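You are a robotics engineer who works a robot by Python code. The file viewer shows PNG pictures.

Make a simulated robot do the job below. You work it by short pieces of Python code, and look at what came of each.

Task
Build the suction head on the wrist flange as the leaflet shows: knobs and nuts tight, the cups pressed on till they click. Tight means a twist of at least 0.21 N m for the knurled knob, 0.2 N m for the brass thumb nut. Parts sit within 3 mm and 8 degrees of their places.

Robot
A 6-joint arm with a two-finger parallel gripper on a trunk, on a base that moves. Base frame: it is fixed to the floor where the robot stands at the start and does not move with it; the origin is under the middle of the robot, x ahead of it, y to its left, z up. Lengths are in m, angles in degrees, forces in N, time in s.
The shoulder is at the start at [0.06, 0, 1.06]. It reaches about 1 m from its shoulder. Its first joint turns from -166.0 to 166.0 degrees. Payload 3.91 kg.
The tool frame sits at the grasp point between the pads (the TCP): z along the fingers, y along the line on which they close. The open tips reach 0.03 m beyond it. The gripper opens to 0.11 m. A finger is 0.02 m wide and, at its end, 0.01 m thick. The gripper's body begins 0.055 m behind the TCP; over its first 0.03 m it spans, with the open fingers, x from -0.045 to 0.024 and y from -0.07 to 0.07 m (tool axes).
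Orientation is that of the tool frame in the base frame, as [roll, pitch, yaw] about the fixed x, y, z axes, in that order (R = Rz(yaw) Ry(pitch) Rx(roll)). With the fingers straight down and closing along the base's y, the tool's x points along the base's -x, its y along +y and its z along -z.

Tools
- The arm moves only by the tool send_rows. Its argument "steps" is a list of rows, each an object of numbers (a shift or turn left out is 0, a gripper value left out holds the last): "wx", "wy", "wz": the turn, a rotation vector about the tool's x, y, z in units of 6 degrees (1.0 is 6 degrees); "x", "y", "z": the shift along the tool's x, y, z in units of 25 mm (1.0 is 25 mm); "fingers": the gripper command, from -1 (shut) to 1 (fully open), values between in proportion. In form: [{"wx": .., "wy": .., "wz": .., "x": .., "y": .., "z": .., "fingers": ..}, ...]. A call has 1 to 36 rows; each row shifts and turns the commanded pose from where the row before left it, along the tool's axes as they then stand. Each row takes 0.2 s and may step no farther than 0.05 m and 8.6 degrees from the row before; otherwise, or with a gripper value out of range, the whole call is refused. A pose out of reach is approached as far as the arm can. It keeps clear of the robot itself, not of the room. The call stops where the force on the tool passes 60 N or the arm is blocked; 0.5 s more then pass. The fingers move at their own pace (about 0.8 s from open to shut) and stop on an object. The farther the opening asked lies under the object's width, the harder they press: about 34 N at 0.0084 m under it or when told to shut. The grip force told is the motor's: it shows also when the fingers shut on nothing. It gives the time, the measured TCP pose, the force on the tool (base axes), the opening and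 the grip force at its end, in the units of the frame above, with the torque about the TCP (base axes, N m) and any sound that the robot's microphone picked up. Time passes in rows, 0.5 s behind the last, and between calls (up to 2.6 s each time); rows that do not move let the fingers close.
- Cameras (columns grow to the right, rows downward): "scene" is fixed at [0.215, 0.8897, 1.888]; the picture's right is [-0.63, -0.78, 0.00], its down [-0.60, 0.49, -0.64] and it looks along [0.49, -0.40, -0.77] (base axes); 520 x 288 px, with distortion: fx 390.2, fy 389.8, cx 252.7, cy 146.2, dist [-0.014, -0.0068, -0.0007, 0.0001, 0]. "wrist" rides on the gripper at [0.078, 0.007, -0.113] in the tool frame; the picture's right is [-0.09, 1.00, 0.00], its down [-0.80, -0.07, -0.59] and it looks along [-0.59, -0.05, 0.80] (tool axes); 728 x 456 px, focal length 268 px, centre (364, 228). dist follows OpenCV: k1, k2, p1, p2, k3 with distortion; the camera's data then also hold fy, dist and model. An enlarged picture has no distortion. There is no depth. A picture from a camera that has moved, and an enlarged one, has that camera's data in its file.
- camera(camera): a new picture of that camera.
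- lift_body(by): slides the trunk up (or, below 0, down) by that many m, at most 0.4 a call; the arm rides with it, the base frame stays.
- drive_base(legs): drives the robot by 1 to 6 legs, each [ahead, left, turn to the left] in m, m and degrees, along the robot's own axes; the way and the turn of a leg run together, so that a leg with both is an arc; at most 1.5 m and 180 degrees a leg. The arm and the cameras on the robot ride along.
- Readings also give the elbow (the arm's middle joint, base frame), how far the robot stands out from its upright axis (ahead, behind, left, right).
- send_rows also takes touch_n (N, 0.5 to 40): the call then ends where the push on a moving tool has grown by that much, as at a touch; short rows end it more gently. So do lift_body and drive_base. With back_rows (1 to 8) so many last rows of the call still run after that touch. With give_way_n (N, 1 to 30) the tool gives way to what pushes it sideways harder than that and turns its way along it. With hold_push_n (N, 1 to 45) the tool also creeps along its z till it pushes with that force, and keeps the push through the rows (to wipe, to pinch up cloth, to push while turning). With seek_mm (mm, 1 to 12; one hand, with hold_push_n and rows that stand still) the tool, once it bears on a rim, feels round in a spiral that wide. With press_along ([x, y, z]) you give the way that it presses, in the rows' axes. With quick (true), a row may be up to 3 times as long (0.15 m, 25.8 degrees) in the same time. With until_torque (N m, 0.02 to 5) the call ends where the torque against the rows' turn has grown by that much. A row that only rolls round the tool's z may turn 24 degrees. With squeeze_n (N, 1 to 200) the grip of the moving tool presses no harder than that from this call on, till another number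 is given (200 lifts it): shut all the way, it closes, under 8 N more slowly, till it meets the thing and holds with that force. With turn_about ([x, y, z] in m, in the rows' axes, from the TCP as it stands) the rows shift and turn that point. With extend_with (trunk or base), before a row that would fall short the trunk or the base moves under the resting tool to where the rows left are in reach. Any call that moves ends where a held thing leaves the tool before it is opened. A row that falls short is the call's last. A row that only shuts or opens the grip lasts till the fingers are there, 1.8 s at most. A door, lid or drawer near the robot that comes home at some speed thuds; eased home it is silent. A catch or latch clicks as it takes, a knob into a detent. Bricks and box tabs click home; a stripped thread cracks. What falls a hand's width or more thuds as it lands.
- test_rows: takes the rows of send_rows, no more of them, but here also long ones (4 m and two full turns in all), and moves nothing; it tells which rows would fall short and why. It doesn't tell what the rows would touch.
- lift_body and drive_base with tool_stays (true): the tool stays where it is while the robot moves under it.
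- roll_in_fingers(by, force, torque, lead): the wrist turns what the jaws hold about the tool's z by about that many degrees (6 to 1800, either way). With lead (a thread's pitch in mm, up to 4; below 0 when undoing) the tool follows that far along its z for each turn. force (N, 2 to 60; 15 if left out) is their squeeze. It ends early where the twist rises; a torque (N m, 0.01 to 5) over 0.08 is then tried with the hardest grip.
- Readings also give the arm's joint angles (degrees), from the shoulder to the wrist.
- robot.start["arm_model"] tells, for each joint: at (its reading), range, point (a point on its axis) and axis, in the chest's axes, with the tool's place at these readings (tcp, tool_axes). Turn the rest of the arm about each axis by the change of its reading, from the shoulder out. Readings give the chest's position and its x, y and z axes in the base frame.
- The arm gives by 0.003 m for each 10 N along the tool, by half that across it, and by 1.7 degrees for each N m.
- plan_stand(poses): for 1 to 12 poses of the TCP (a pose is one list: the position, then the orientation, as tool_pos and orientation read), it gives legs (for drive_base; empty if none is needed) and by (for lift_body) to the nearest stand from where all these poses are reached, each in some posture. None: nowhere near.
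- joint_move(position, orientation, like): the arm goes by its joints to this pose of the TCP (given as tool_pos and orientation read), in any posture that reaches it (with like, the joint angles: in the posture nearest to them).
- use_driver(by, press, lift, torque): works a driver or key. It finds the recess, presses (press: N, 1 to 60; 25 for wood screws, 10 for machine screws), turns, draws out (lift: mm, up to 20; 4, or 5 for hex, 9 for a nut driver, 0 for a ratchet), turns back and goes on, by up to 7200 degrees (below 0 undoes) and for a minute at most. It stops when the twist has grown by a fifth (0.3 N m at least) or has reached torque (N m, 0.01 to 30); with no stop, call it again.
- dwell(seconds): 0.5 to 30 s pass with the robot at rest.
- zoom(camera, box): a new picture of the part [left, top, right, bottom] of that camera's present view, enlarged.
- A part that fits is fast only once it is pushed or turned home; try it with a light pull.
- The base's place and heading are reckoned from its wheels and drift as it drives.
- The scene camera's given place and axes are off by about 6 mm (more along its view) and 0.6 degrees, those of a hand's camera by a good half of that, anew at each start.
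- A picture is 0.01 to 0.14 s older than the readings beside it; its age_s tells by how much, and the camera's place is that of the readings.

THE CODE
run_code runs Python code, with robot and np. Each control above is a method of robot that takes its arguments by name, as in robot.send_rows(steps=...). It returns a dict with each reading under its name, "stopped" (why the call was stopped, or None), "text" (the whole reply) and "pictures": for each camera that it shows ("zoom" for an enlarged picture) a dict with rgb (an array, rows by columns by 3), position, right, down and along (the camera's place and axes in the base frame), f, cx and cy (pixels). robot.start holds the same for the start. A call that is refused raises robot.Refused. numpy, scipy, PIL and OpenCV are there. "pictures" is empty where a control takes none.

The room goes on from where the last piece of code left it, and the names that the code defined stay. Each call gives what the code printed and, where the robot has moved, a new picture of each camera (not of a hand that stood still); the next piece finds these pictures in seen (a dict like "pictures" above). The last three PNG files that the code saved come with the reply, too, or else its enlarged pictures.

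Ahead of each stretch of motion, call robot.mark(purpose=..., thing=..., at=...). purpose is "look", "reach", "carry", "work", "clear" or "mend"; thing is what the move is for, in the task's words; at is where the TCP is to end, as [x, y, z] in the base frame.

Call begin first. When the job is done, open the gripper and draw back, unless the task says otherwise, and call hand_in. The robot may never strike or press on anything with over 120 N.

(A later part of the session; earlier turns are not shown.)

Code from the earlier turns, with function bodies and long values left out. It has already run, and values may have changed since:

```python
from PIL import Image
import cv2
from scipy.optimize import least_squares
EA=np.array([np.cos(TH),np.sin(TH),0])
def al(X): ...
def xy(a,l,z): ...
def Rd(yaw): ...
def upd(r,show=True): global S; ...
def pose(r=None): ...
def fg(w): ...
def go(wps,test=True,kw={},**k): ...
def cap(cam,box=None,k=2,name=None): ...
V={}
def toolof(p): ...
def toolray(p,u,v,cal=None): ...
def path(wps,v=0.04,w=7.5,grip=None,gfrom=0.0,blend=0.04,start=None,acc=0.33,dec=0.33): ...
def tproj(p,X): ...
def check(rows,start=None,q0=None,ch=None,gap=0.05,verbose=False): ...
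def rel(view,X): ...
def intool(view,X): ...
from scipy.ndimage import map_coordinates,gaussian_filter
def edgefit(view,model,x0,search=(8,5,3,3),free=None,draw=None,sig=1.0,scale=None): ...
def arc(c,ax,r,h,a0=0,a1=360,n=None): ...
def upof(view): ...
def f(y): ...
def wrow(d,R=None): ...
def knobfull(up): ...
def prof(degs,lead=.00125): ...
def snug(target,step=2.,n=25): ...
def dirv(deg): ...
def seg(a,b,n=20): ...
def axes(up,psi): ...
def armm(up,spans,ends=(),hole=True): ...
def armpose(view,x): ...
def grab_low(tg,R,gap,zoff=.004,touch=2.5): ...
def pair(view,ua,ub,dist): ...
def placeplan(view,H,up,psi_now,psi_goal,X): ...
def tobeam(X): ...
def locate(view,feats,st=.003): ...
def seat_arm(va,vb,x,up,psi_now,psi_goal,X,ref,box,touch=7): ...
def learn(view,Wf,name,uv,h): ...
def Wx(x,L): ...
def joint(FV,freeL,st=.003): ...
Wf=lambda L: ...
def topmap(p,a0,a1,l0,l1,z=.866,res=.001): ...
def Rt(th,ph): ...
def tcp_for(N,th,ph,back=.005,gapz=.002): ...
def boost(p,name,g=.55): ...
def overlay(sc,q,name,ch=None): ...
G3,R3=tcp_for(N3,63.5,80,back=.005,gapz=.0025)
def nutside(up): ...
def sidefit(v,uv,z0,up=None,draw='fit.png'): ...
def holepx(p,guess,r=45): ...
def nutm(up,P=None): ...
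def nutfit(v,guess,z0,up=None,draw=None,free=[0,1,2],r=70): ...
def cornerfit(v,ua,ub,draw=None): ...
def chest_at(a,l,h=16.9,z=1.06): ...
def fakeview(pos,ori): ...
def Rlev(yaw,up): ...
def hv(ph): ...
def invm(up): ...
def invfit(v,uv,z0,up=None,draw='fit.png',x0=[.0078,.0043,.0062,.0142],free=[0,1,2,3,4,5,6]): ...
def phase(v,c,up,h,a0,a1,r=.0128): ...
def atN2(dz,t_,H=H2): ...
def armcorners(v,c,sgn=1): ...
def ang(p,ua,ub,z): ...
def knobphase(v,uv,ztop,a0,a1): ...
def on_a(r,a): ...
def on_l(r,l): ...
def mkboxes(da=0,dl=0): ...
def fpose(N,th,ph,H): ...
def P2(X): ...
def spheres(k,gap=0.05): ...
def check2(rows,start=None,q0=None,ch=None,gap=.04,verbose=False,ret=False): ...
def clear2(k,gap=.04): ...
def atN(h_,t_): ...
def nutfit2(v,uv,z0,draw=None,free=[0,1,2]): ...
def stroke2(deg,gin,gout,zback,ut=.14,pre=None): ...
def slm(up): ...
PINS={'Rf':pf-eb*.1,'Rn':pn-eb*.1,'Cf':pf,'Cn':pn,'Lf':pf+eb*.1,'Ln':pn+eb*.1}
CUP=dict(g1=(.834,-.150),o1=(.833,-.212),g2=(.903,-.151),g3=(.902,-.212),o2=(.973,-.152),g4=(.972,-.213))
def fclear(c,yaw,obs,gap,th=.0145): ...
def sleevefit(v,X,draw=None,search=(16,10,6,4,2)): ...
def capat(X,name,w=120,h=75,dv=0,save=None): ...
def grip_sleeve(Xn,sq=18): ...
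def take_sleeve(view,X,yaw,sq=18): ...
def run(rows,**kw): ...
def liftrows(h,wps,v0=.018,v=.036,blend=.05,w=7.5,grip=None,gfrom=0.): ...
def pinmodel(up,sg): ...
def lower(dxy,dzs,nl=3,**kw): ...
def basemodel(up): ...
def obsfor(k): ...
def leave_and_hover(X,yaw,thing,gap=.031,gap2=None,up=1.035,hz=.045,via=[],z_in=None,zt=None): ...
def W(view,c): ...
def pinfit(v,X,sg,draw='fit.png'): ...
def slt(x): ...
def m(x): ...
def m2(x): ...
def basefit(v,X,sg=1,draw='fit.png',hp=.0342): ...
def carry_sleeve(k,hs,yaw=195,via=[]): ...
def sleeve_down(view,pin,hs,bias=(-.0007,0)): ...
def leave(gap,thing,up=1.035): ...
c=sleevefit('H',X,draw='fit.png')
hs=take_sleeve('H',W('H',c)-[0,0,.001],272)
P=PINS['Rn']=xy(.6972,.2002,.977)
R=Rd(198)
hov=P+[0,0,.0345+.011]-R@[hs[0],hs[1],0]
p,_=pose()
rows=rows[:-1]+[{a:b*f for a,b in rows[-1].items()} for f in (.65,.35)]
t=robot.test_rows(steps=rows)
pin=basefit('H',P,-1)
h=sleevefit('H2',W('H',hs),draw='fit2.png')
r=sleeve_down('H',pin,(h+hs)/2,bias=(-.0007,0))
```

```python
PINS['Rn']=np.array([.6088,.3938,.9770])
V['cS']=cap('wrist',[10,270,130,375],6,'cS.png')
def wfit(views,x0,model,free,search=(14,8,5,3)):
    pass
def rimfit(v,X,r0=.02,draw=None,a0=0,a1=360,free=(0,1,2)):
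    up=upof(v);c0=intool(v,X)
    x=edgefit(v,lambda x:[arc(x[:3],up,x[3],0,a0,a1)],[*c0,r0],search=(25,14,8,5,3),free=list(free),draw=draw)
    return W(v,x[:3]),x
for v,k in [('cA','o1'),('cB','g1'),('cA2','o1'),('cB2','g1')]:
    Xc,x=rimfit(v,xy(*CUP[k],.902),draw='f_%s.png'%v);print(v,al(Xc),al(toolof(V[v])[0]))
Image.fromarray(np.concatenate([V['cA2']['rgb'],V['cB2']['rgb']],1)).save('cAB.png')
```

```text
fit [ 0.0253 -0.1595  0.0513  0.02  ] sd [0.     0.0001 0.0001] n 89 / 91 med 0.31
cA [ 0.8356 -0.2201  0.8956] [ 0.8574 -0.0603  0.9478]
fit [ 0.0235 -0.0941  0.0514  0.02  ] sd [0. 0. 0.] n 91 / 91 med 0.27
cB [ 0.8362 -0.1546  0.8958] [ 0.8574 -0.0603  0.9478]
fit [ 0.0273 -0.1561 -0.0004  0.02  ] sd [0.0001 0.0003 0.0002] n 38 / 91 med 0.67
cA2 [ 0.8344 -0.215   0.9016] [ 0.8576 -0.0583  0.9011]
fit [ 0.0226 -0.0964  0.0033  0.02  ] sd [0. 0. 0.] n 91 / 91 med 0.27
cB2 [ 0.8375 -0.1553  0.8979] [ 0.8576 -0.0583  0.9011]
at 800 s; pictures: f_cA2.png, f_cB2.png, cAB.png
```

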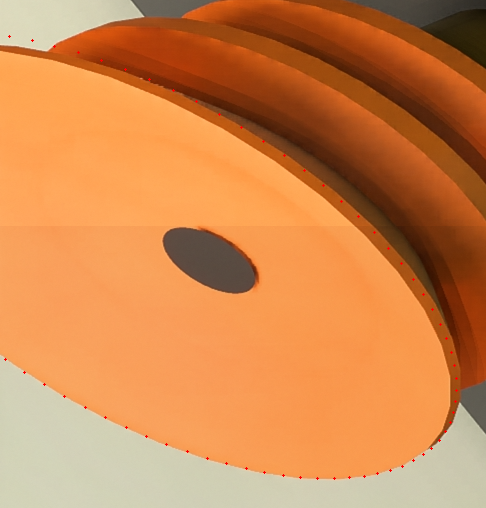

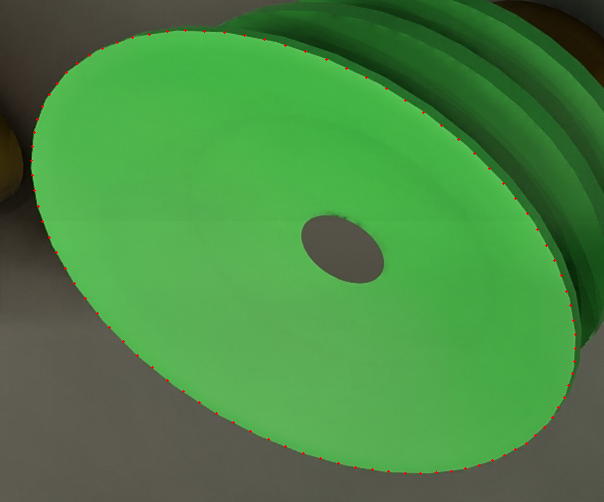

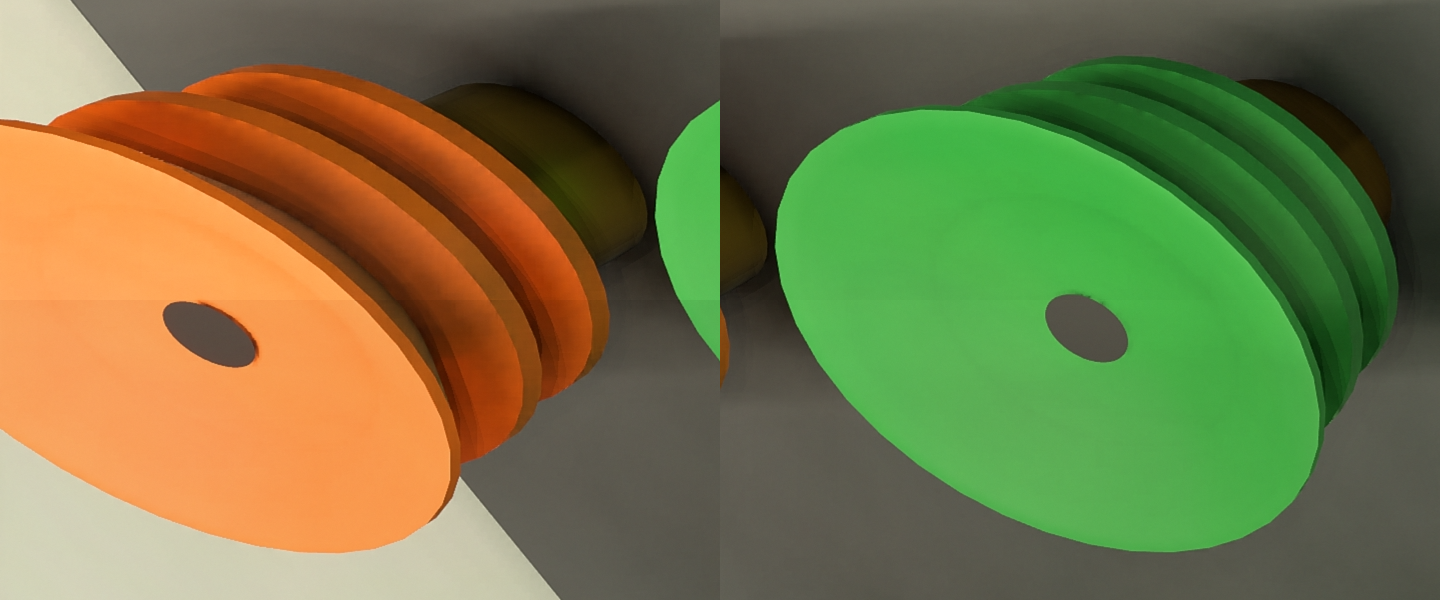

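```python
for v,k in [('cA','o1'),('cB','g1'),('cB2','g1'),('cD','g2'),('cD2','g2'),('cE','o2'),('cE2','o2'),('cF','g4')]:
    try:
        Xc,x=rimfit(v,xy(*CUP[k],.904),r0=.019);print(v,k,al(Xc))
    except Exception as e: print(v,e)
# circles on the cup's axis through hand-picked points
def ringpts(v,axis,pts):
    p=V[v];up=upof(v)
    def f(y):
        out=[]
        for u,w in pts:
            o,d=toolray(p,u,w);t=((axis+up*y[1]-o)@up)/(d@up);out.append(np.linalg.norm(o+d*t-axis-up*y[1])-y[0])
        return out
    s=least_squares(f,[.015,-.015]);return s.x.round(4),np.round(s.fun,4)
Xc,x=rimfit('cB2',xy(*CUP['g1'],.904),r0=.019);axg=x[:3]
axo=axg+intool('cA2',xy(0,-.0615,0)+toolof(V['cA2'])[0])
pa=V['cA2'];up=upof('cA2')
xo=edgefit('cA2',lambda x:[arc(x[:3],up,.019,0,-40,200)],axo,search=(20,10,5,3),free=[0,1],draw='fit.png');axo=xo
print('ring2 top',ringpts('cA2',axo,[(150,100),(300,150),(420,235),(505,340),(522,410)]))
print('ring2 bot',ringpts('cA2',axo,[(170,92),(310,143),(435,232),(525,335),(541,390)]))
print('ring3 top',ringpts('cA2',axo,[(260,72),(380,107),(500,185),(575,275),(590,340)]))
print('ring3 bot',ringpts('cA2',axo,[(290,66),(400,105),(520,185),(592,275),(608,320)]))
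print('stem bot',ringpts('cA2',axo,[(480,83),(540,97),(600,135),(635,178),(647,215)]))
print('disc',ringpts('cA2',axo,[(163,318),(185,302),(258,350),(235,366),(200,355)]))
```

```text
fit [ 0.0278 -0.1511  0.0431  0.019 ] sd [0.     0.0001 0.0001] n 89 / 91 med 0.32
cA o1 [ 0.8328 -0.2117  0.9039]
fit [ 0.0261 -0.0889  0.0432  0.019 ] sd [0. 0. 0.] n 91 / 91 med 0.26
cB g1 [ 0.8334 -0.1495  0.904 ]
fit [ 0.0253 -0.0911 -0.0026  0.019 ] sd [0. 0. 0.] n 91 / 91 med 0.26
cB2 g1 [ 0.8347 -0.15    0.9038]
fit [ 0.0749 -0.076   0.0443  0.019 ] sd [0. 0. 0.] n 91 / 91 med 0.25
cD g2 [ 0.9038 -0.1516  0.902 ]
fit [ 0.0759 -0.0766  0.0007  0.019 ] sd [0. 0. 0.] n 72 / 91 med 0.47
cD2 g2 [ 0.9038 -0.1515  0.9032]
fit [ 0.0296 -0.1296  0.0443  0.019 ] sd [0.     0.     0.0001] n 91 / 91 med 0.25
cE o2 [ 0.9738 -0.1522  0.9021]
fit [ 0.0306 -0.1302  0.0007  0.019 ] sd [0. 0. 0.] n 91 / 91 med 0.33
cE2 o2 [ 0.9739 -0.1523  0.9034]
fit [ 0.077  -0.1696  0.0439  0.019 ] sd [0.     0.0001 0.0001] n 49 / 91 med 0.24
cF g4 [ 0.9733 -0.2143  0.902 ]
fit [ 0.0253 -0.0911 -0.0026  0.019 ] sd [0. 0. 0.] n 91 / 91 med 0.26
fit [ 0.0276 -0.1532 -0.0026] sd [0. 0.] n 46 / 61 med 0.29
ring2 top (array([ 0.0178, -0.0087]), array([-0.0001,  0.0001, -0.0001,  0.    ,  0.0001]))
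ring2 bot (array([ 0.0188, -0.0091]), array([-0.0003, -0.0001, -0.0002,  0.0004,  0.0002]))
ring3 top (array([ 0.0162, -0.0184]), array([-0.    , -0.0001, -0.0001,  0.0002,  0.    ]))
ring3 bot (array([ 0.0169, -0.0192]), array([-0.0002, -0.0004, -0.    ,  0.0002,  0.0004]))
stem bot (array([ 0.0089, -0.036 ]), array([-0.    , -0.0001,  0.    ,  0.    ,  0.0001]))
disc (array([ 0.003 , -0.0038]), array([ 0.0001, -0.0002,  0.0002, -0.    , -0.    ]))
at 800 s; pictures: fit.png
```

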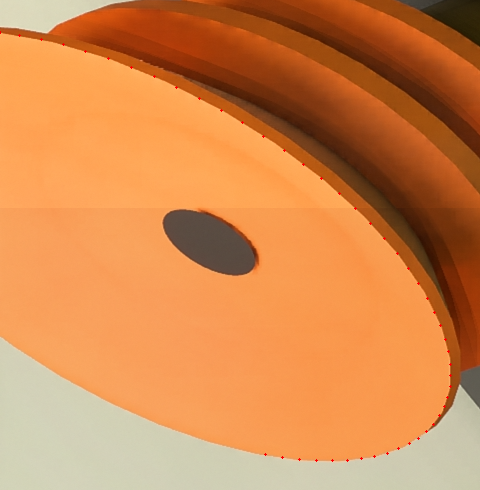

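```python
CUP.update(g1=(.8337,-.150),o1=(.8330,-.212),g2=(.9036,-.1515),g3=(.903,-.2132),o2=(.9738,-.1522),g4=(.9732,-.2142))
CU=dict(CUP);ZC=.004;ZR=.9035
def cobs(k): return [(v,.019) for kk,v in CU.items() if kk!=k]
for k in ['g1']: print(k,[(y,round(1000*fclear(np.array(CU[k]),y,cobs(k),.052))) for y in range(150,300,10)])
def cupfit(v,X,draw=None,rng=45):
    up=upof(v);c0=intool(v,X);p=V[v]
    im=np.log(p['rgb'].astype(float)+25);g=sum(np.hypot(*np.gradient(gaussian_filter(im[...,k],2.))) for k in range(3));g=np.minimum(g,.12)
    m=lambda x:[arc(x[:3],up,.019,0,0,360),arc(x[:3],up,.003,-.0038,0,360,40)]
    P=np.concatenate([tproj(p,L) for L in m(c0)]);best=(-1,0,0)
    for du in range(-rng,rng+1,2):
        for dv in range(-rng,rng+1,2):
            s=map_coordinates(g,[P[:,1]+dv,P[:,0]+du],order=0,mode='constant').mean()
            if s>best[0]: best=(s,du,dv)
    o,d=toolray(p,*(tproj(p,c0)+best[1:]));c0=o+d*(c0[2]-o[2])/d[2]
    x=edgefit(v,m,c0,search=(8,5,3,2),draw=draw);print('cup rim in tool',x,'world',al(W(v,x)));return x
X=xy(*CU['g1'],ZR)
p,R=pose();rows=path([([p[0],p[1],1.04],R),([X[0],X[1],1.0],Rd(228)),(X+[0,0,.052],None)],v=.04,blend=.022,grip=.052,gfrom=.3)
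check(rows,gap=.052);print(robot.test_rows(steps=rows)['text'])
leave(.031,'white sleeve')
robot.mark(purpose='reach',thing='green cup',at=[float(c) for c in X+[0,0,ZC]])
r=run(rows)
capat(X,'H',dv=-4,w=120,h=75,save='h.png')
c=cupfit('H',X,draw='fit.png')
V['s0']=cap('scene',[200,150,310,255],6,'b.png')
```

```text
g1 [(150, 16), (160, 9), (170, 4), (180, 1), (190, 2), (200, 2), (210, 1), (220, 3), (230, 8), (240, 14), (250, 16), (260, 11), (270, 9), (280, 10), (290, 10)]
rows 15 leaf/wall/table [(0.184, 'finger', 8), (0.396, 'wrist', 12), (0.142, 'upper', 0)] ik 0.0 dq 9.9 q [ 13.  37.   0.  94.   0.  49. -45.]
every row is in reach
gap 0.031 [-0.6, -1.2, 0.4]
t 804.1 stop None pos [0.8404, 0.0982, 0.9549] ori [-179.9, -0.1, -132.1] F [0.5, -0.6, 0.3] Tq [-0.03, 0.03, 0.03] gap 0.0523 0.0 q [13.3, 36.7, 0.0, 94.3, -0.1, 49.0, -44.6]
  > joints allow a turn about the tool's z of: [210.0, -120.0]
  > stops so far: 1, the hardest at 74 N
fit [-0.0028 -0.0004  0.0524] sd [0.     0.     0.0001] n 128 / 131 med 0.25
cup rim in tool [-0.0028 -0.0004  0.0524] world [ 0.8347 -0.1491  0.9035]
at 804 s; pictures: scene, wrist, h.png, fit.png, b.png
```

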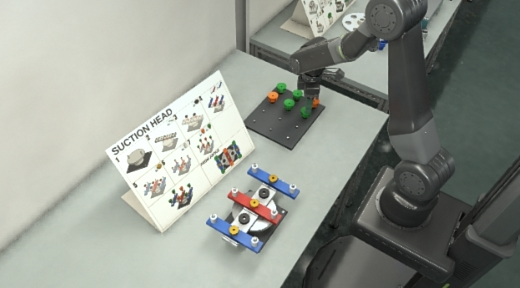

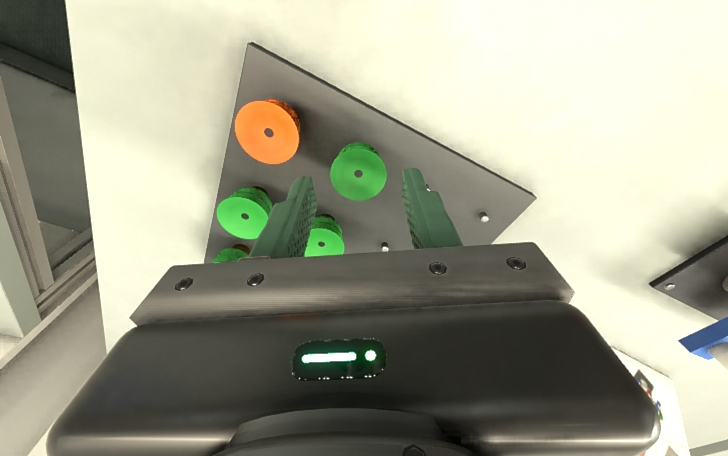

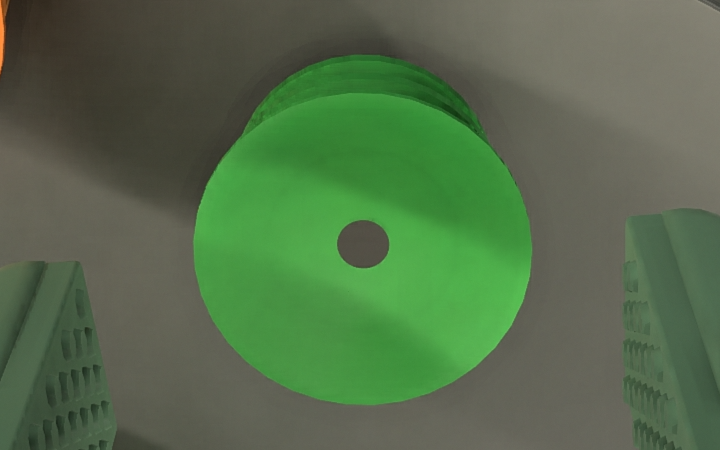

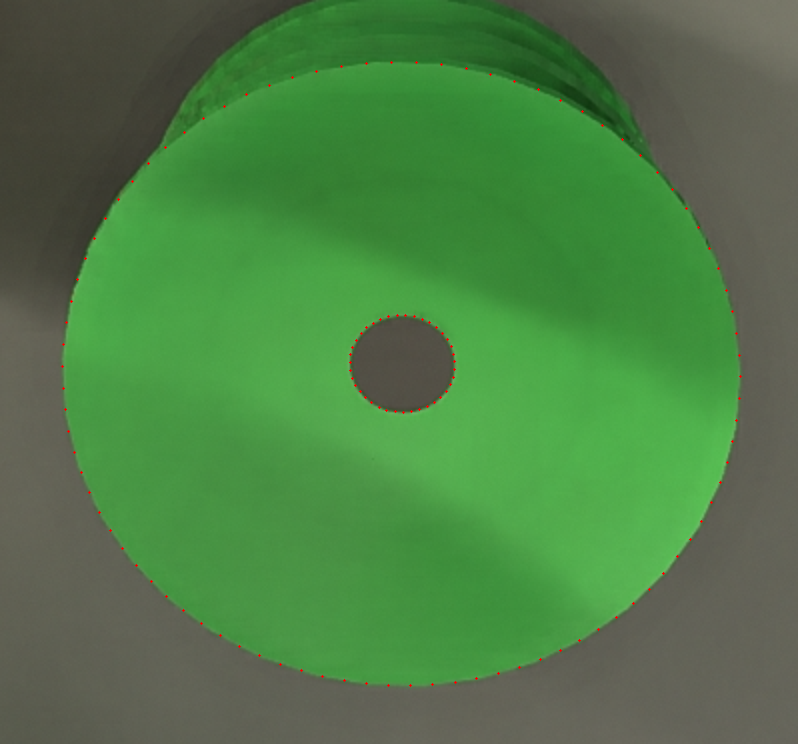

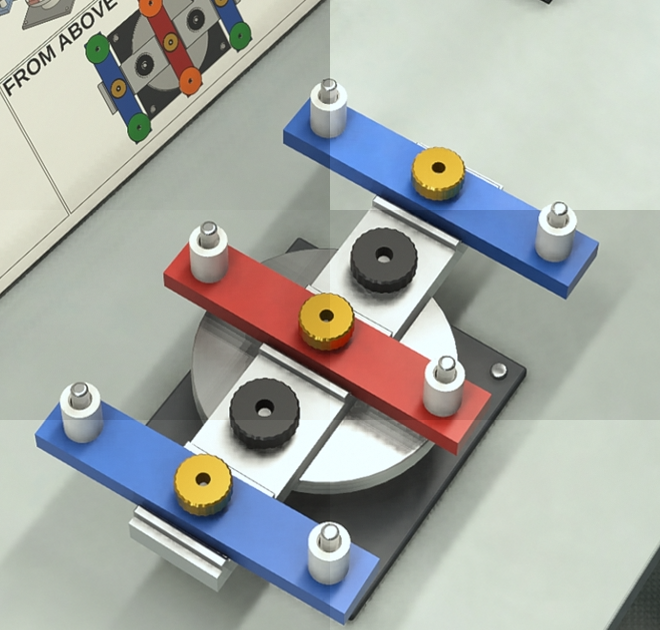

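```python
def cupheld(v,c0,draw=None):
    "rim centre and axis of a held cup in tool axes"
    def m(x):
        up=np.array([x[3]*10,x[4]*10,-1.]);up/=np.linalg.norm(up)
        return [arc(x[:3],up,.019,0,-65,65),arc(x[:3],up,.019,0,115,245),arc(x[:3],up,.003,-.0038,0,360,40),arc(x[:3],up,R3,H3,-45,45)]
    x=edgefit(v,m,[*c0,0,0],search=(10,6,4,3,2),free=[0,1,2,3],draw=draw)
    up=np.array([x[3]*10,0,-1.]);up/=np.linalg.norm(up);b=x[:3]-up*.036
    print('rim',x[:3],'lean deg',np.degrees(x[3]*10).round(2),'stem end',b);return x[:3],b
up=upof('H');x=edgefit('H',lambda x:[arc(c,up,x[0],x[1],-50,50)],[.0165,-.0198],search=(10,6,4,3),draw='fit2.png');R3,H3=x
def take_cup(view,c,yaw):
    Xn=rel(view,W(view,c));tgt=Xn+[0,0,ZC]
    go([(tgt+[0,0,.03],Rd(yaw)),(tgt,None)],v=.018,blend=.01)
    capat(Xn,'P',dv=-4,w=120,h=90);c=cupfit('P',Xn)
    assert abs(c[0])<.004 and abs(c[1])<.004 and abs(c[2]-ZC)<.004
    d=np.array([c[0]*(abs(c[0])>.001)*.8,c[1]*.8,0])/.025
    upd(robot.send_rows(steps=[dict(x=d[0],y=d[1],fingers=fg(.043)),{'fingers':-1}],squeeze_n=200))
    capat(Xn,'P1',dv=-4,w=120,h=90,save='n3.png');c=cupfit('P1',Xn)
    return cupheld('P1',c,draw='fit.png')
hc,hb=take_cup('H',c,233)
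```

```text
fit [ 0.016  -0.0208] sd [0.     0.0001] n 26 / 26 med 0.25
t 805.6 stop None pos [0.8429, 0.0962, 0.909] ori [179.8, 0.2, -127.2] F [-0.2, -0.4, 0.2] Tq [0.01, 0.01, 0.0] gap 0.0523 0.0 q [13.6, 42.0, 0.0, 95.4, 0.5, 42.6, -50.4]
  > joints allow a turn about the tool's z of: [220.0, -120.0]
  > stops so far: 1, the hardest at 74 N
fit [-0.0016  0.0013  0.0063] sd [0. 0. 0.] n 126 / 131 med 0.24
cup rim in tool [-0.0016  0.0013  0.0063] world [ 0.8346 -0.1506  0.9029]
t 806.6 stop None pos [0.8411, 0.0986, 0.9086] ori [179.9, 0.1, -127.2] F [0.2, 0.4, 0.6] Tq [-0.03, -0.01, -0.01] gap 0.0361 33.6 q [13.2, 42.0, 0.0, 95.5, 0.2, 42.4, -49.9]
  > joints allow a turn about the tool's z of: [220.0, -120.0]
  > stops so far: 1, the hardest at 74 N
fit [-0.0002 -0.0001  0.0052] sd [0. 0. 0.] n 114 / 131 med 0.29
cup rim in tool [-0.0002 -0.0001  0.0052] world [ 0.8357 -0.1515  0.9041]
fit [0.0003 0.     0.0048 0.0014 0.    ] sd [0.     0.     0.0001 0.0001] n 115 / 129 med 0.37
rim [0.0003 0.     0.0048] lean deg 0.79 stem end [-0.0002  0.      0.0408]
at 807 s; pictures: scene, wrist, fit2.png, n3.png, fit.png
```

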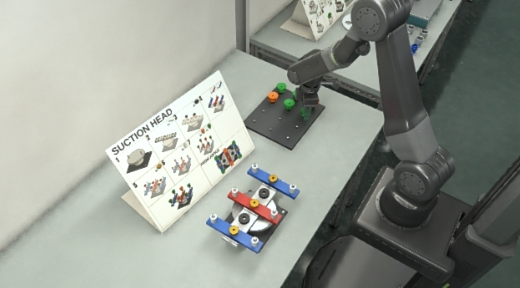

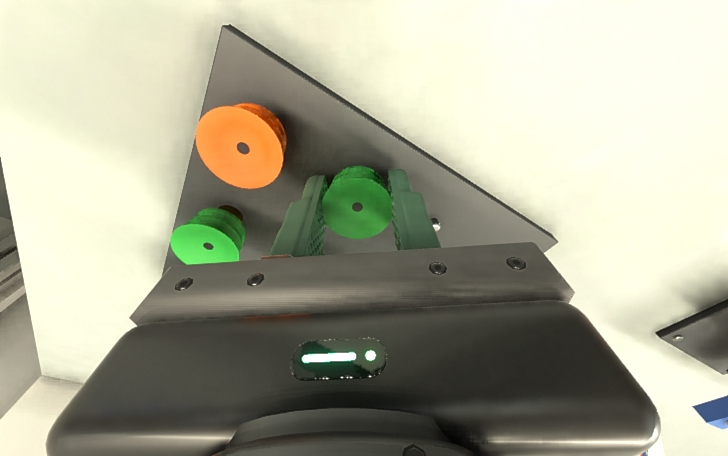

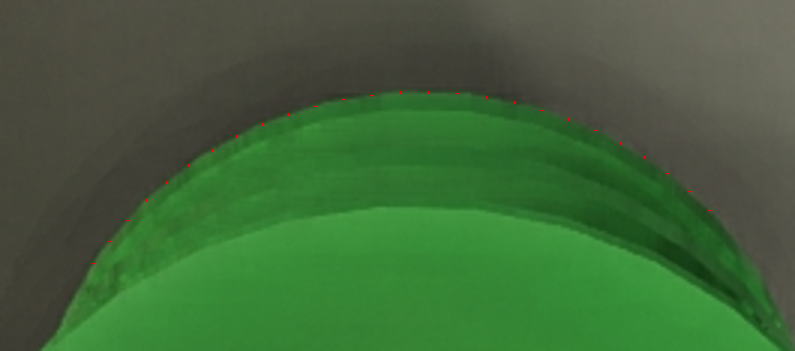

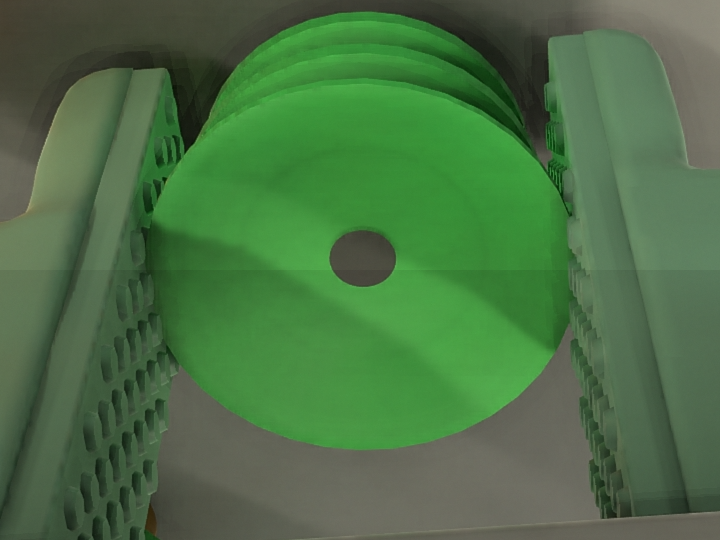

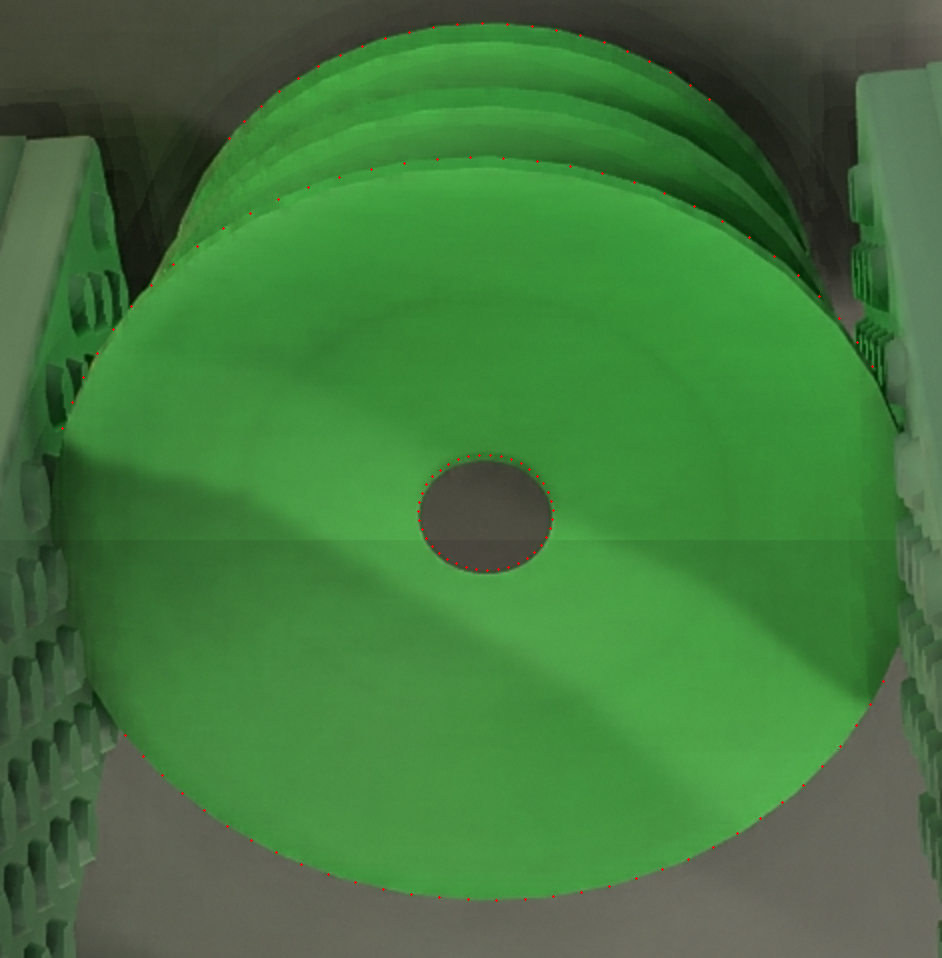

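```python
def cupheld(v,c0,draw=None):
    "rim centre and stem end of a held cup in tool axes"
    def mk(near):
        def m(x):
            up=np.array([x[3]*10,x[4]*10,-1.]);up/=np.linalg.norm(up)
            L=[arc(x[:3],up,.019,0,112,248),arc(x[:3],up,.003,-.0038,0,360,40),arc(x[:3],up,R3,H3,-45,45)]
            if near: L+=[arc(x[:3],up,.019,0,-55,55),arc(x[:3],up,.019,-.001,-55,55)]
            return L
        return m
    x=edgefit(v,mk(0),[*c0,0,0],search=(14,8,4,3),free=[0,1,2,3])
    x=edgefit(v,mk(1),x,search=(2,2,2),free=[0,1,2,3],draw=draw)
    up=np.array([x[3]*10,0,-1.]);up/=np.linalg.norm(up);b=x[:3]-up*.036
    print('rim',x[:3],'lean deg',np.degrees(x[3]*10).round(2),'stem end',b);return x[:3],b
hc,hb=cupheld('P1',hc);print(upof('P1'))
def carry_cup(k,hc,hb,yaw=197,via=[],gap=.013,zt=1.07):
    P=PINS[k];R=Rd(yaw);hov=P+[0,0,hb[2]+gap]-R@[hb[0],hb[1],0]
    p,_=pose()
    rows=liftrows(.05,[([p[0],p[1],1.03],None)]+[(v,None) for v in via]+[([hov[0],hov[1],zt],R),(hov,None)],blend=.05,v=.038,v0=.016)
    rows=rows[:-1]+[{a:b*f for a,b in rows[-1].items()} for f in (.65,.35)]
    check(rows,gap=.038);t=robot.test_rows(steps=rows);assert 'every row is in reach' in t['text'],t['text']
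    robot.mark(purpose='carry',thing=('orange' if k[0]=='C' else 'green')+' cup',at=[float(x) for x in P+[0,0,hb[2]-.01]])
    r=run(rows);assert not r['stopped']
    capat(P,'H',w=120,h=75,dv=-22,save='h.png')
    capat(W('H',hc),'H2',dv=-4,w=120,h=90);return cupheld('H2',hc,draw='fit2.png')
hc,hb=carry_cup('Lf',hc,hb,via=[xy(.83,.08,1.07)])
```

```text
fit [-0.0002 -0.      0.005  -0.0011  0.    ] sd [0.     0.     0.     0.0001] n 97 / 98 med 0.26
fit [-0.0001 -0.      0.005  -0.0006  0.    ] sd [0.     0.     0.     0.0001] n 146 / 154 med 0.26
rim [-0.0001 -0.      0.005 ] lean deg -0.34 stem end [ 0.0001 -0.      0.041 ]
[-0.0031 -0.0002 -1.    ]
rows 26 leaf/wall/table [(0.139, 'finger', 13), (0.396, 'wrist', 0), (0.104, 'body', 0)] ik 0.0 dq 8.8 q [-49.  41.   0.  70.  -0.  68.  48.]
t 812.7 stop None pos [0.674, 0.6256, 1.0307] ori [179.9, 0.0, -162.8] F [0.2, 0.4, 0.4] Tq [0.0, 0.0, 0.02] gap 0.0361 33.7 q [-49.2, 41.3, 0.0, 70.5, 0.0, 68.0, 48.4]
  > joints allow a turn about the tool's z of: [120.0, -220.0]
  > stops so far: 1, the hardest at 74 N
fit [-0.0005 -0.0001  0.0053 -0.0012  0.    ] sd [0.     0.     0.     0.0001] n 96 / 98 med 0.39
fit [-0.0003 -0.0001  0.0052 -0.0004  0.    ] sd [0.     0.     0.     0.0001] n 141 / 154 med 0.5
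rim [-0.0003 -0.0001  0.0052] lean deg -0.24 stem end [-0.0002 -0.0001  0.0412]
at 813 s; pictures: scene, wrist, h.png, fit2.png
```

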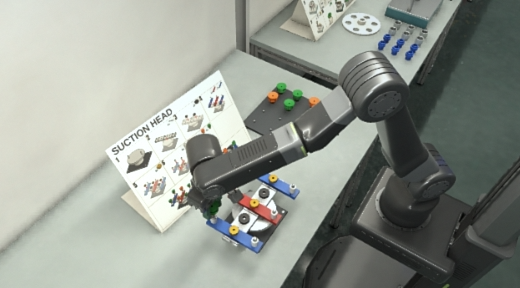

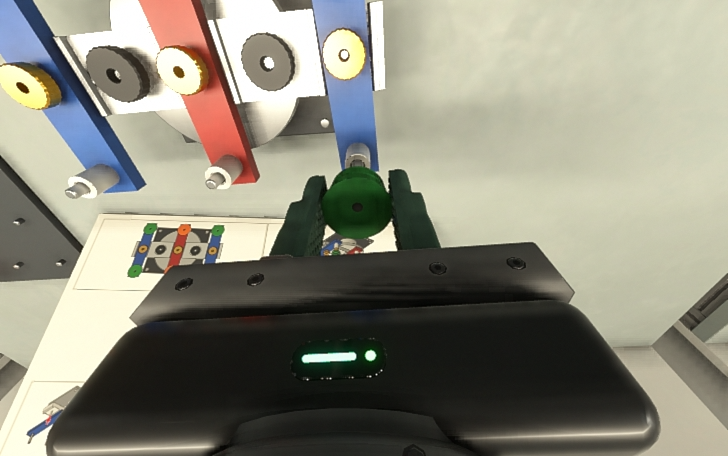

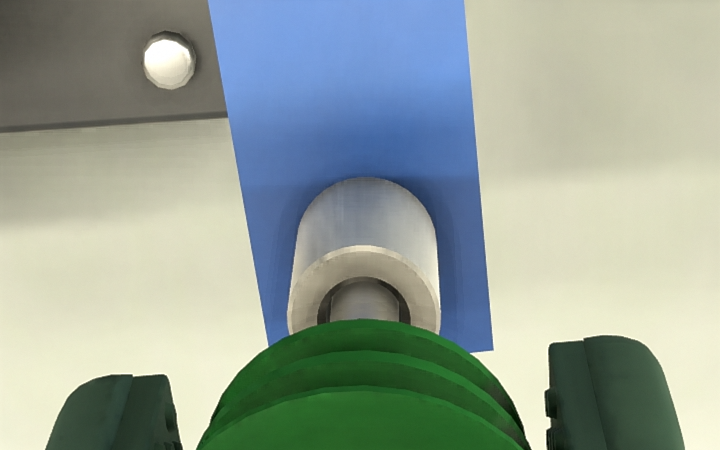

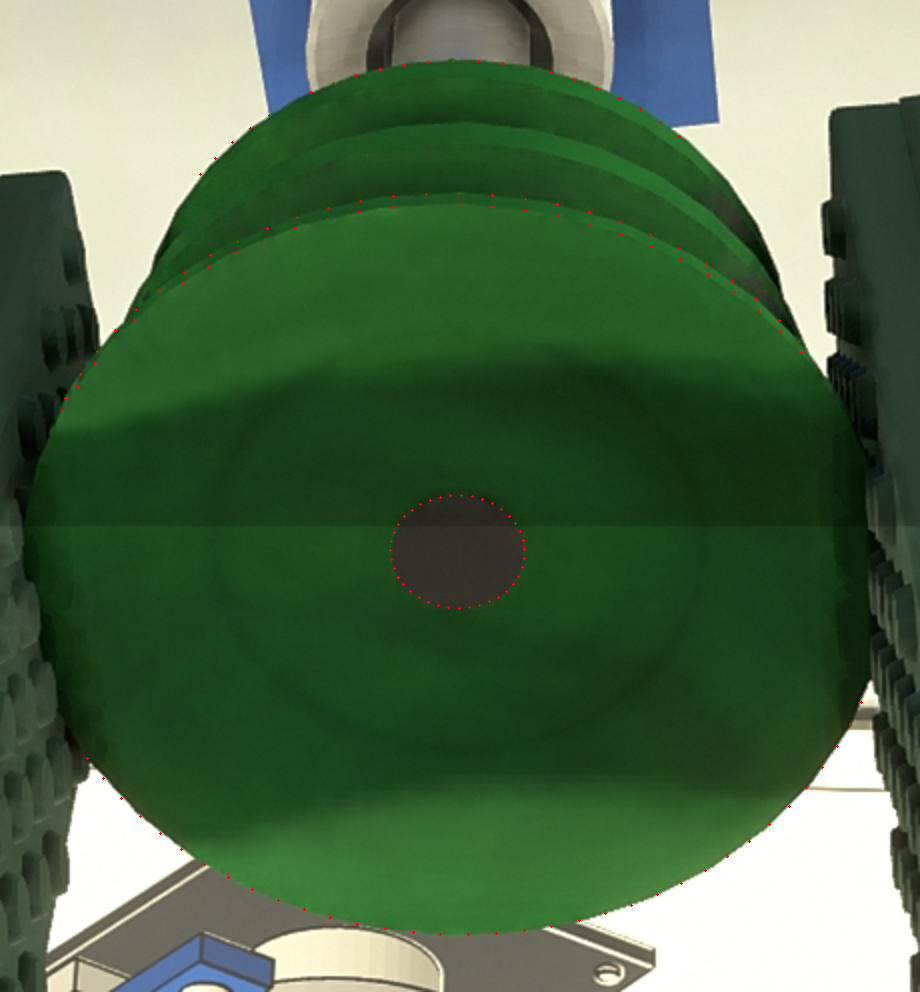

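```python
def seatfit(v,X,sg=1,draw='fit.png',hp=.0342,cup=None):
    "pin top (tool axes) from the arm's edges and the sleeve on it"
    up=upof(v);c0=intool(v,X);tR=toolof(V[v])[1];e=tR.T@(EA*sg);s0=e[1]/abs(e[0])/10;p=V[v]
    hid=None
    if cup is not None: hid=tproj(p,arc(cup,up,R3+.0008,H3,0,360)).astype(np.float32),tproj(p,arc(cup,up,.0198,0,0,360)).astype(np.float32)
    def raw(x):
        b=x[:3]-up*hp;e=np.array([-sg,x[3]*10,0.]);e-=up*(e@up);e/=np.linalg.norm(e);w=np.cross(up,e);s=b+[x[4],x[5],0]
        lo,hi=(.012,-.026) if sg>0 else (-.008,.015)
        L=[arc(s,up,.009,.0008,-60,60),arc(s,up,.009,.0235,-85,85),arc(s,up,.0055,.024,-75,75),seg(b+w*.015+e*lo,b+w*.015+e*hi,30),seg(b-w*.015+e*lo,b-w*.015+e*hi,30)]
        L+=[seg(b+e*.017+w*.014,b+e*.017+w*.001,24),seg(b+e*.017-w*.014,b+e*.017-w*.001,24)]
        return L
    def masks(x):
        return [np.array([all(cv2.pointPolygonTest(h,(float(u),float(w)),False)<0 for h in hid) for u,w in tproj(p,L)]) for L in raw(x)]
    im=np.log(p['rgb'].astype(float)+25);g=sum(np.hypot(*np.gradient(gaussian_filter(im[...,k],2.))) for k in range(3));g=np.minimum(g,.05)
    x=np.array([*c0,s0,0,0]);P=np.concatenate([tproj(p,L) for i,L in enumerate(raw(x)) if i in((0,1,3,4) if sg>0 else (0,1,3,4,5,6))]);best=(-1,0,0)
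    for du in range(-40,41,2):
        for dv in range(-36,37,2):
            s=map_coordinates(g,[P[:,1]+dv,P[:,0]+du],order=0,mode='constant').mean()
            if s>best[0]: best=(s,du,dv)
    b0=c0-up*hp;o,d=toolray(p,*(tproj(p,b0)+best[1:]));x[:3]=o+d*(b0[2]-o[2])/d[2]+up*hp
    M=masks(x);m=lambda x:[L[k] for L,k in zip(raw(x),M) if k.sum()>=3]
    x=edgefit(v,m,x,search=(10,7,5),free=[0,1,2,3]);M=masks(x)
    ne=M[5].sum()+M[6].sum()
    x=edgefit(v,m,x,search=(5,4,3),free=[0,1,2,3,4,5] if ne>=4 else [0,1,2,3,5],draw=draw)
    print('pin in tool',x[:3],'sleeve off',x[4:],'end pts',ne,'world',al(W(v,x[:3])));return x[:3]
pin=seatfit('H',PINS['Lf'],1,cup=hc)
```

```text
fit [-0.0005 -0.0008  0.0527  0.0024  0.      0.    ] sd [0.0001 0.     0.0002 0.0001] n 160 / 172 med 0.38
fit [-0.0006 -0.0007  0.0528  0.0027  0.     -0.0001] sd [0.     0.     0.0001 0.0001 0.    ] n 163 / 171 med 0.26
pin in tool [-0.0006 -0.0007  0.0528] sleeve off [ 0.     -0.0001] end pts 1 world [0.8266 0.402  0.9776]
at 813 s; pictures: fit.png
```

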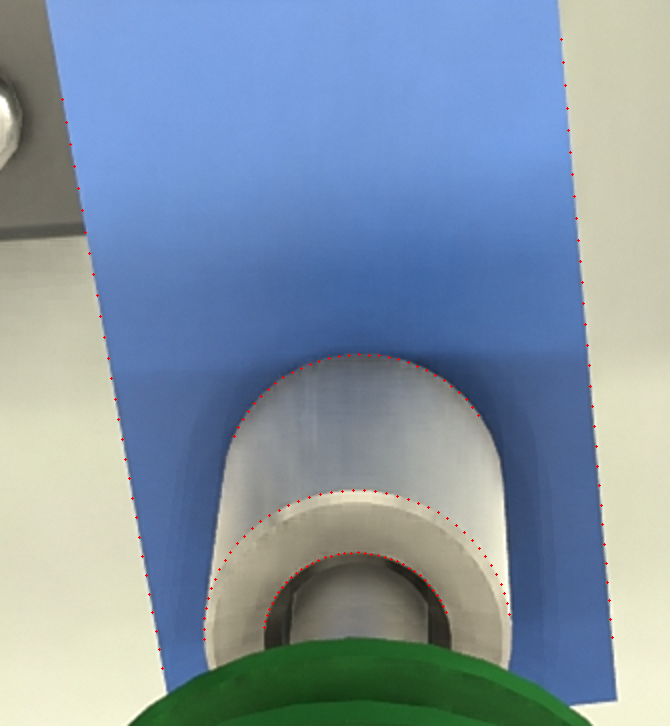

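```python
up=upof('H');b=pin-up*.0342;o,d=toolray(V['H'],493.5,350.3);q=o+d*((b-o)@up)/(d@up);print('corner rel',q-b)
def cup_down(view,pin,hb,bias=(-.0006,0),tn=10):
    tp,tR=toolof(V[view]);d=tR@(pin-hb)+xy(*bias,0);gap=-d[2];print('delta',al(d))
    z0=pose()[0][2]
    n=max(2,int(np.ceil((gap-.002)/.0033)));dz=[max(0,gap-.002)/n]*n+[.0015]*11
    r=lower(d,dz,nl=2,touch_n=tn)
    print('went',z0-r['tool_pos'][2],'to pin top',gap,'to sleeve',gap+.0102)
    return r
r=cup_down('H',pin,hb)
capat(PINS['Lf'],'D',w=120,h=75,dv=-12,save='d.png')
V['s0']=cap('scene',[185,185,245,235],6,'b.png')
```

```text
corner rel [-0.0162  0.0154  0.    ]
delta [-0.0002 -0.0007 -0.0116]
t 816.2 stop stopped in row 14: the force on the tool changed by as much as was asked; the commanded pose now lies on the row's line, as far along as the tool got pos [0.6739, 0.6257, 1.008] ori [-179.7, 0.1, -162.9] F [-2.0, 1.7, 0.7] Tq [0.01, 0.0, 0.01] gap 0.0361 33.9 q [-49.2, 42.8, 0.0, 71.8, -0.2, 65.4, 48.5]
  > joints allow a turn about the tool's z of: [120.0, -220.0]
  > heard: snap
  > stops so far: 1, the hardest at 74 N
  > stopped in row 14: the force on the tool changed by as much as was asked; the commanded pose now lies on the row's line, as far along as the tool got
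went 0.022699999999999942 to pin top 0.011637169464511744 to sleeve 0.021837169464511745
at 816 s; pictures: scene, wrist, d.png, b.png
```

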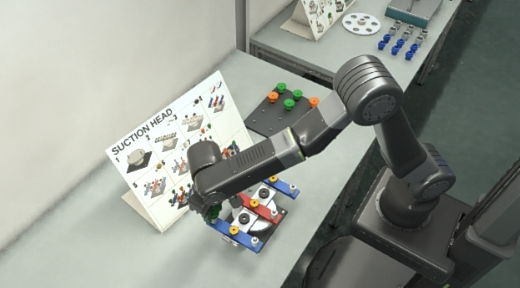

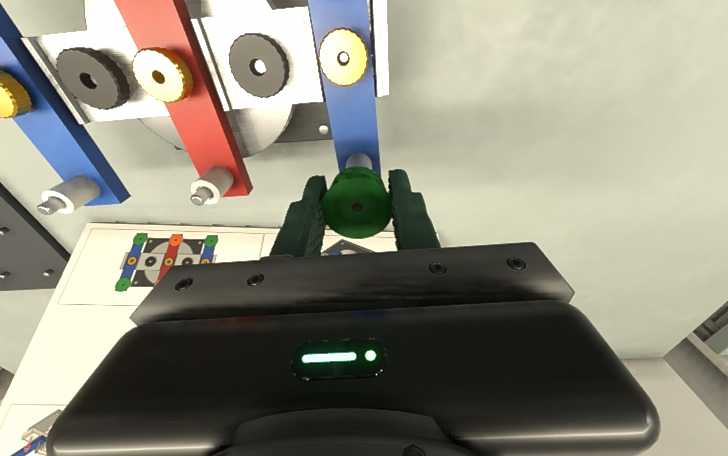

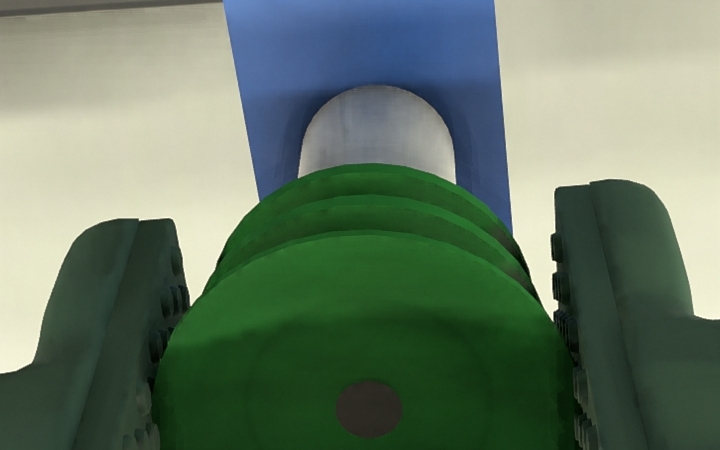

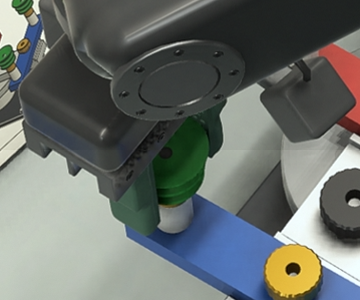

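```python
def depthfit(v,X,sg=1):
    "height of the arm's top in tool axes, from its width and the sleeve's foot"
    up=upof(v);c0=intool(v,X);tR=toolof(V[v])[1];e=tR.T@(EA*sg);s0=e[1]/abs(e[0])/10
    def m(x):
        b=x[:3];e=np.array([-sg,x[3]*10,0.]);e-=up*(e@up);e/=np.linalg.norm(e);w=np.cross(up,e)
        lo,hi=(-.001,-.02) if sg>0 else (.001,.015)
        return [arc(b,up,.009,.0008,-55,55),seg(b+w*.015+e*lo,b+w*.015+e*hi,30),seg(b-w*.015+e*lo,b-w*.015+e*hi,30)]
    return edgefit(v,m,[*(c0-up*.0342),s0],search=(24,14,8,4,3),draw='fit.png')[:3]
def seatcheck(k,hc,name='D'):
    capat(PINS[k],name,w=120,h=75,dv=-22)
    b=depthfit(name,PINS[k],1 if k[1]=='f' else -1)
    capat(W(name,hc),name+'2',dv=-4,w=120,h=90);c,s=cupheld(name+'2',hc)
    print('>> stem end above sleeve top (mm)',round(1000*(b[2]-.024-s[2]),1),'side',(1000*(s-b)[:2]).round(1));return c,s,b
def pull(thing,d=.0016):
    p,R=pose();robot.mark(purpose='work',thing=thing,at=[float(x) for x in p+[0,0,d]])
    return upd(robot.send_rows(steps=[wrow([0,0,d/2]),wrow([0,0,d/2]),{'x':0},{'x':0}]))
_=seatcheck('Lf',hc)
r=pull('green cup')
_=seatcheck('Lf',hc)
```

```text
fit [-0.0006  0.0001  0.0656  0.0024] sd [0.     0.     0.0001 0.0001] n 88 / 88 med 0.25
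fit [-0.0004 -0.0001  0.0053 -0.001   0.    ] sd [0.     0.     0.     0.0001] n 98 / 98 med 0.26
fit [-0.0003 -0.0001  0.0052 -0.0004  0.    ] sd [0.     0.     0.     0.0001] n 143 / 154 med 0.27
rim [-0.0003 -0.0001  0.0052] lean deg -0.23 stem end [-0.0002 -0.0001  0.0412]
>> stem end above sleeve top (mm) 0.4 side [ 0.4 -0.2]
t 817.1 stop None pos [0.674, 0.6257, 1.008] ori [-179.7, 0.1, -162.9] F [-2.8, 0.7, -2.1] Tq [0.02, -0.05, -0.01] gap 0.0361 33.3 q [-49.2, 42.8, 0.0, 71.8, -0.2, 65.4, 48.5]
  > mean force: [-2.12, 1.6, -2.64]
  > joints allow a turn about the tool's z of: [120.0, -220.0]
  > stops so far: 1, the hardest at 74 N
fit [-0.0006  0.0001  0.0656  0.0024] sd [0.     0.     0.0001 0.0001] n 88 / 88 med 0.25
fit [-0.0004 -0.0001  0.0053 -0.001   0.    ] sd [0.     0.     0.     0.0001] n 98 / 98 med 0.26
fit [-0.0003 -0.0001  0.0052 -0.0004  0.    ] sd [0.     0.     0.     0.0001] n 144 / 154 med 0.26
rim [-0.0003 -0.0001  0.0052] lean deg -0.24 stem end [-0.0002 -0.0001  0.0412]
>> stem end above sleeve top (mm) 0.4 side [ 0.4 -0.2]
at 817 s; pictures: scene, wrist, fit.png
```

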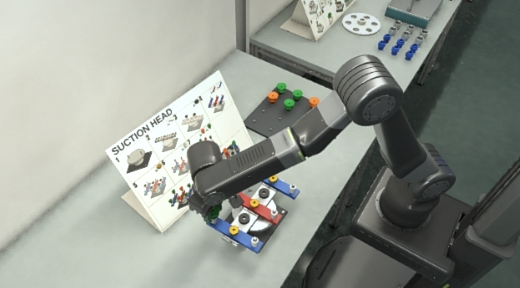

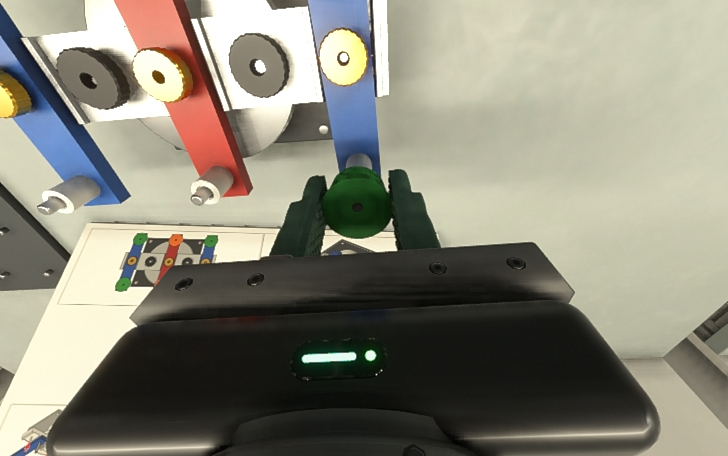

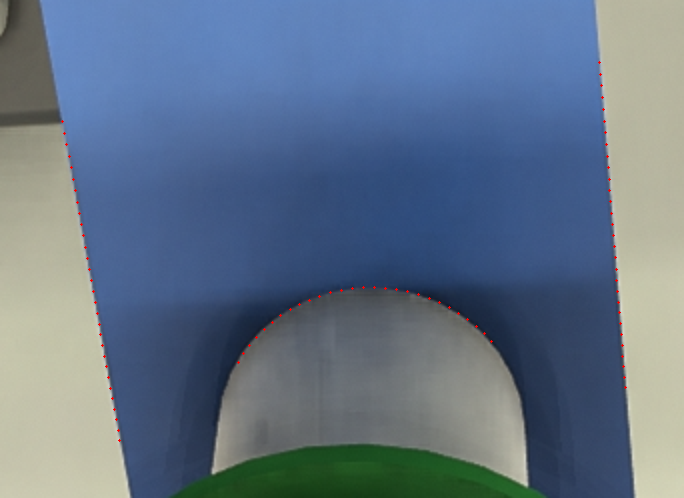

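```python
r=pull('green cup',.0009)
_=seatcheck('Lf',hc)
del CU['g1']
for k in CU: print(k,[(y,round(1000*fclear(np.array(CU[k]),y,cobs(k),.052))) for y in range(150,300,10)])
```

```text
t 818.0 stop None pos [0.674, 0.6256, 1.008] ori [-179.7, 0.1, -162.9] F [-2.9, 1.8, -4.8] Tq [0.02, 0.0, -0.05] gap 0.0361 34.0 q [-49.2, 42.8, 0.0, 71.9, -0.2, 65.4, 48.5]
  > mean force: [-3.35, 2.61, -4.76]
  > joints allow a turn about the tool's z of: [120.0, -220.0]
  > stops so far: 1, the hardest at 74 N
fit [-0.0007  0.0001  0.0657  0.0023] sd [0.     0.     0.0001 0.0001] n 88 / 88 med 0.25
fit [-0.0004 -0.      0.0053 -0.001   0.    ] sd [0.     0.     0.     0.0001] n 98 / 98 med 0.28
fit [-0.0003 -0.0001  0.0052 -0.0004  0.    ] sd [0.     0.     0.     0.0001] n 144 / 154 med 0.3
rim [-0.0003 -0.0001  0.0052] lean deg -0.22 stem end [-0.0002 -0.0001  0.0412]
>> stem end above sleeve top (mm) 0.5 side [ 0.5 -0.2]
o1 [(150, 21), (160, 28), (170, 33), (180, 36), (190, 41), (200, 44), (210, 40), (220, 35), (230, 29), (240, 22), (250, 16), (260, 11), (270, 9), (280, 10), (290, 10)]
g2 [(150, 16), (160, 9), (170, 4), (180, 1), (190, 2), (200, 2), (210, 1), (220, 3), (230, 8), (240, 14), (250, 16), (260, 12), (270, 10), (280, 10), (290, 11)]
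g3 [(150, 16), (160, 9), (170, 4), (180, 1), (190, 2), (200, 2), (210, 1), (220, 3), (230, 8), (240, 14), (250, 16), (260, 11), (270, 9), (280, 10), (290, 10)]
o2 [(150, 16), (160, 9), (170, 4), (180, 1), (190, 2), (200, 2), (210, 1), (220, 3), (230, 8), (240, 14), (250, 16), (260, 12), (270, 10), (280, 10), (290, 11)]
g4 [(150, 16), (160, 9), (170, 4), (180, 1), (190, 2), (200, 2), (210, 1), (220, 3), (230, 8), (240, 14), (250, 16), (260, 12), (270, 10), (280, 10), (290, 11)]
at 818 s; pictures: scene, wrist, fit.png
```

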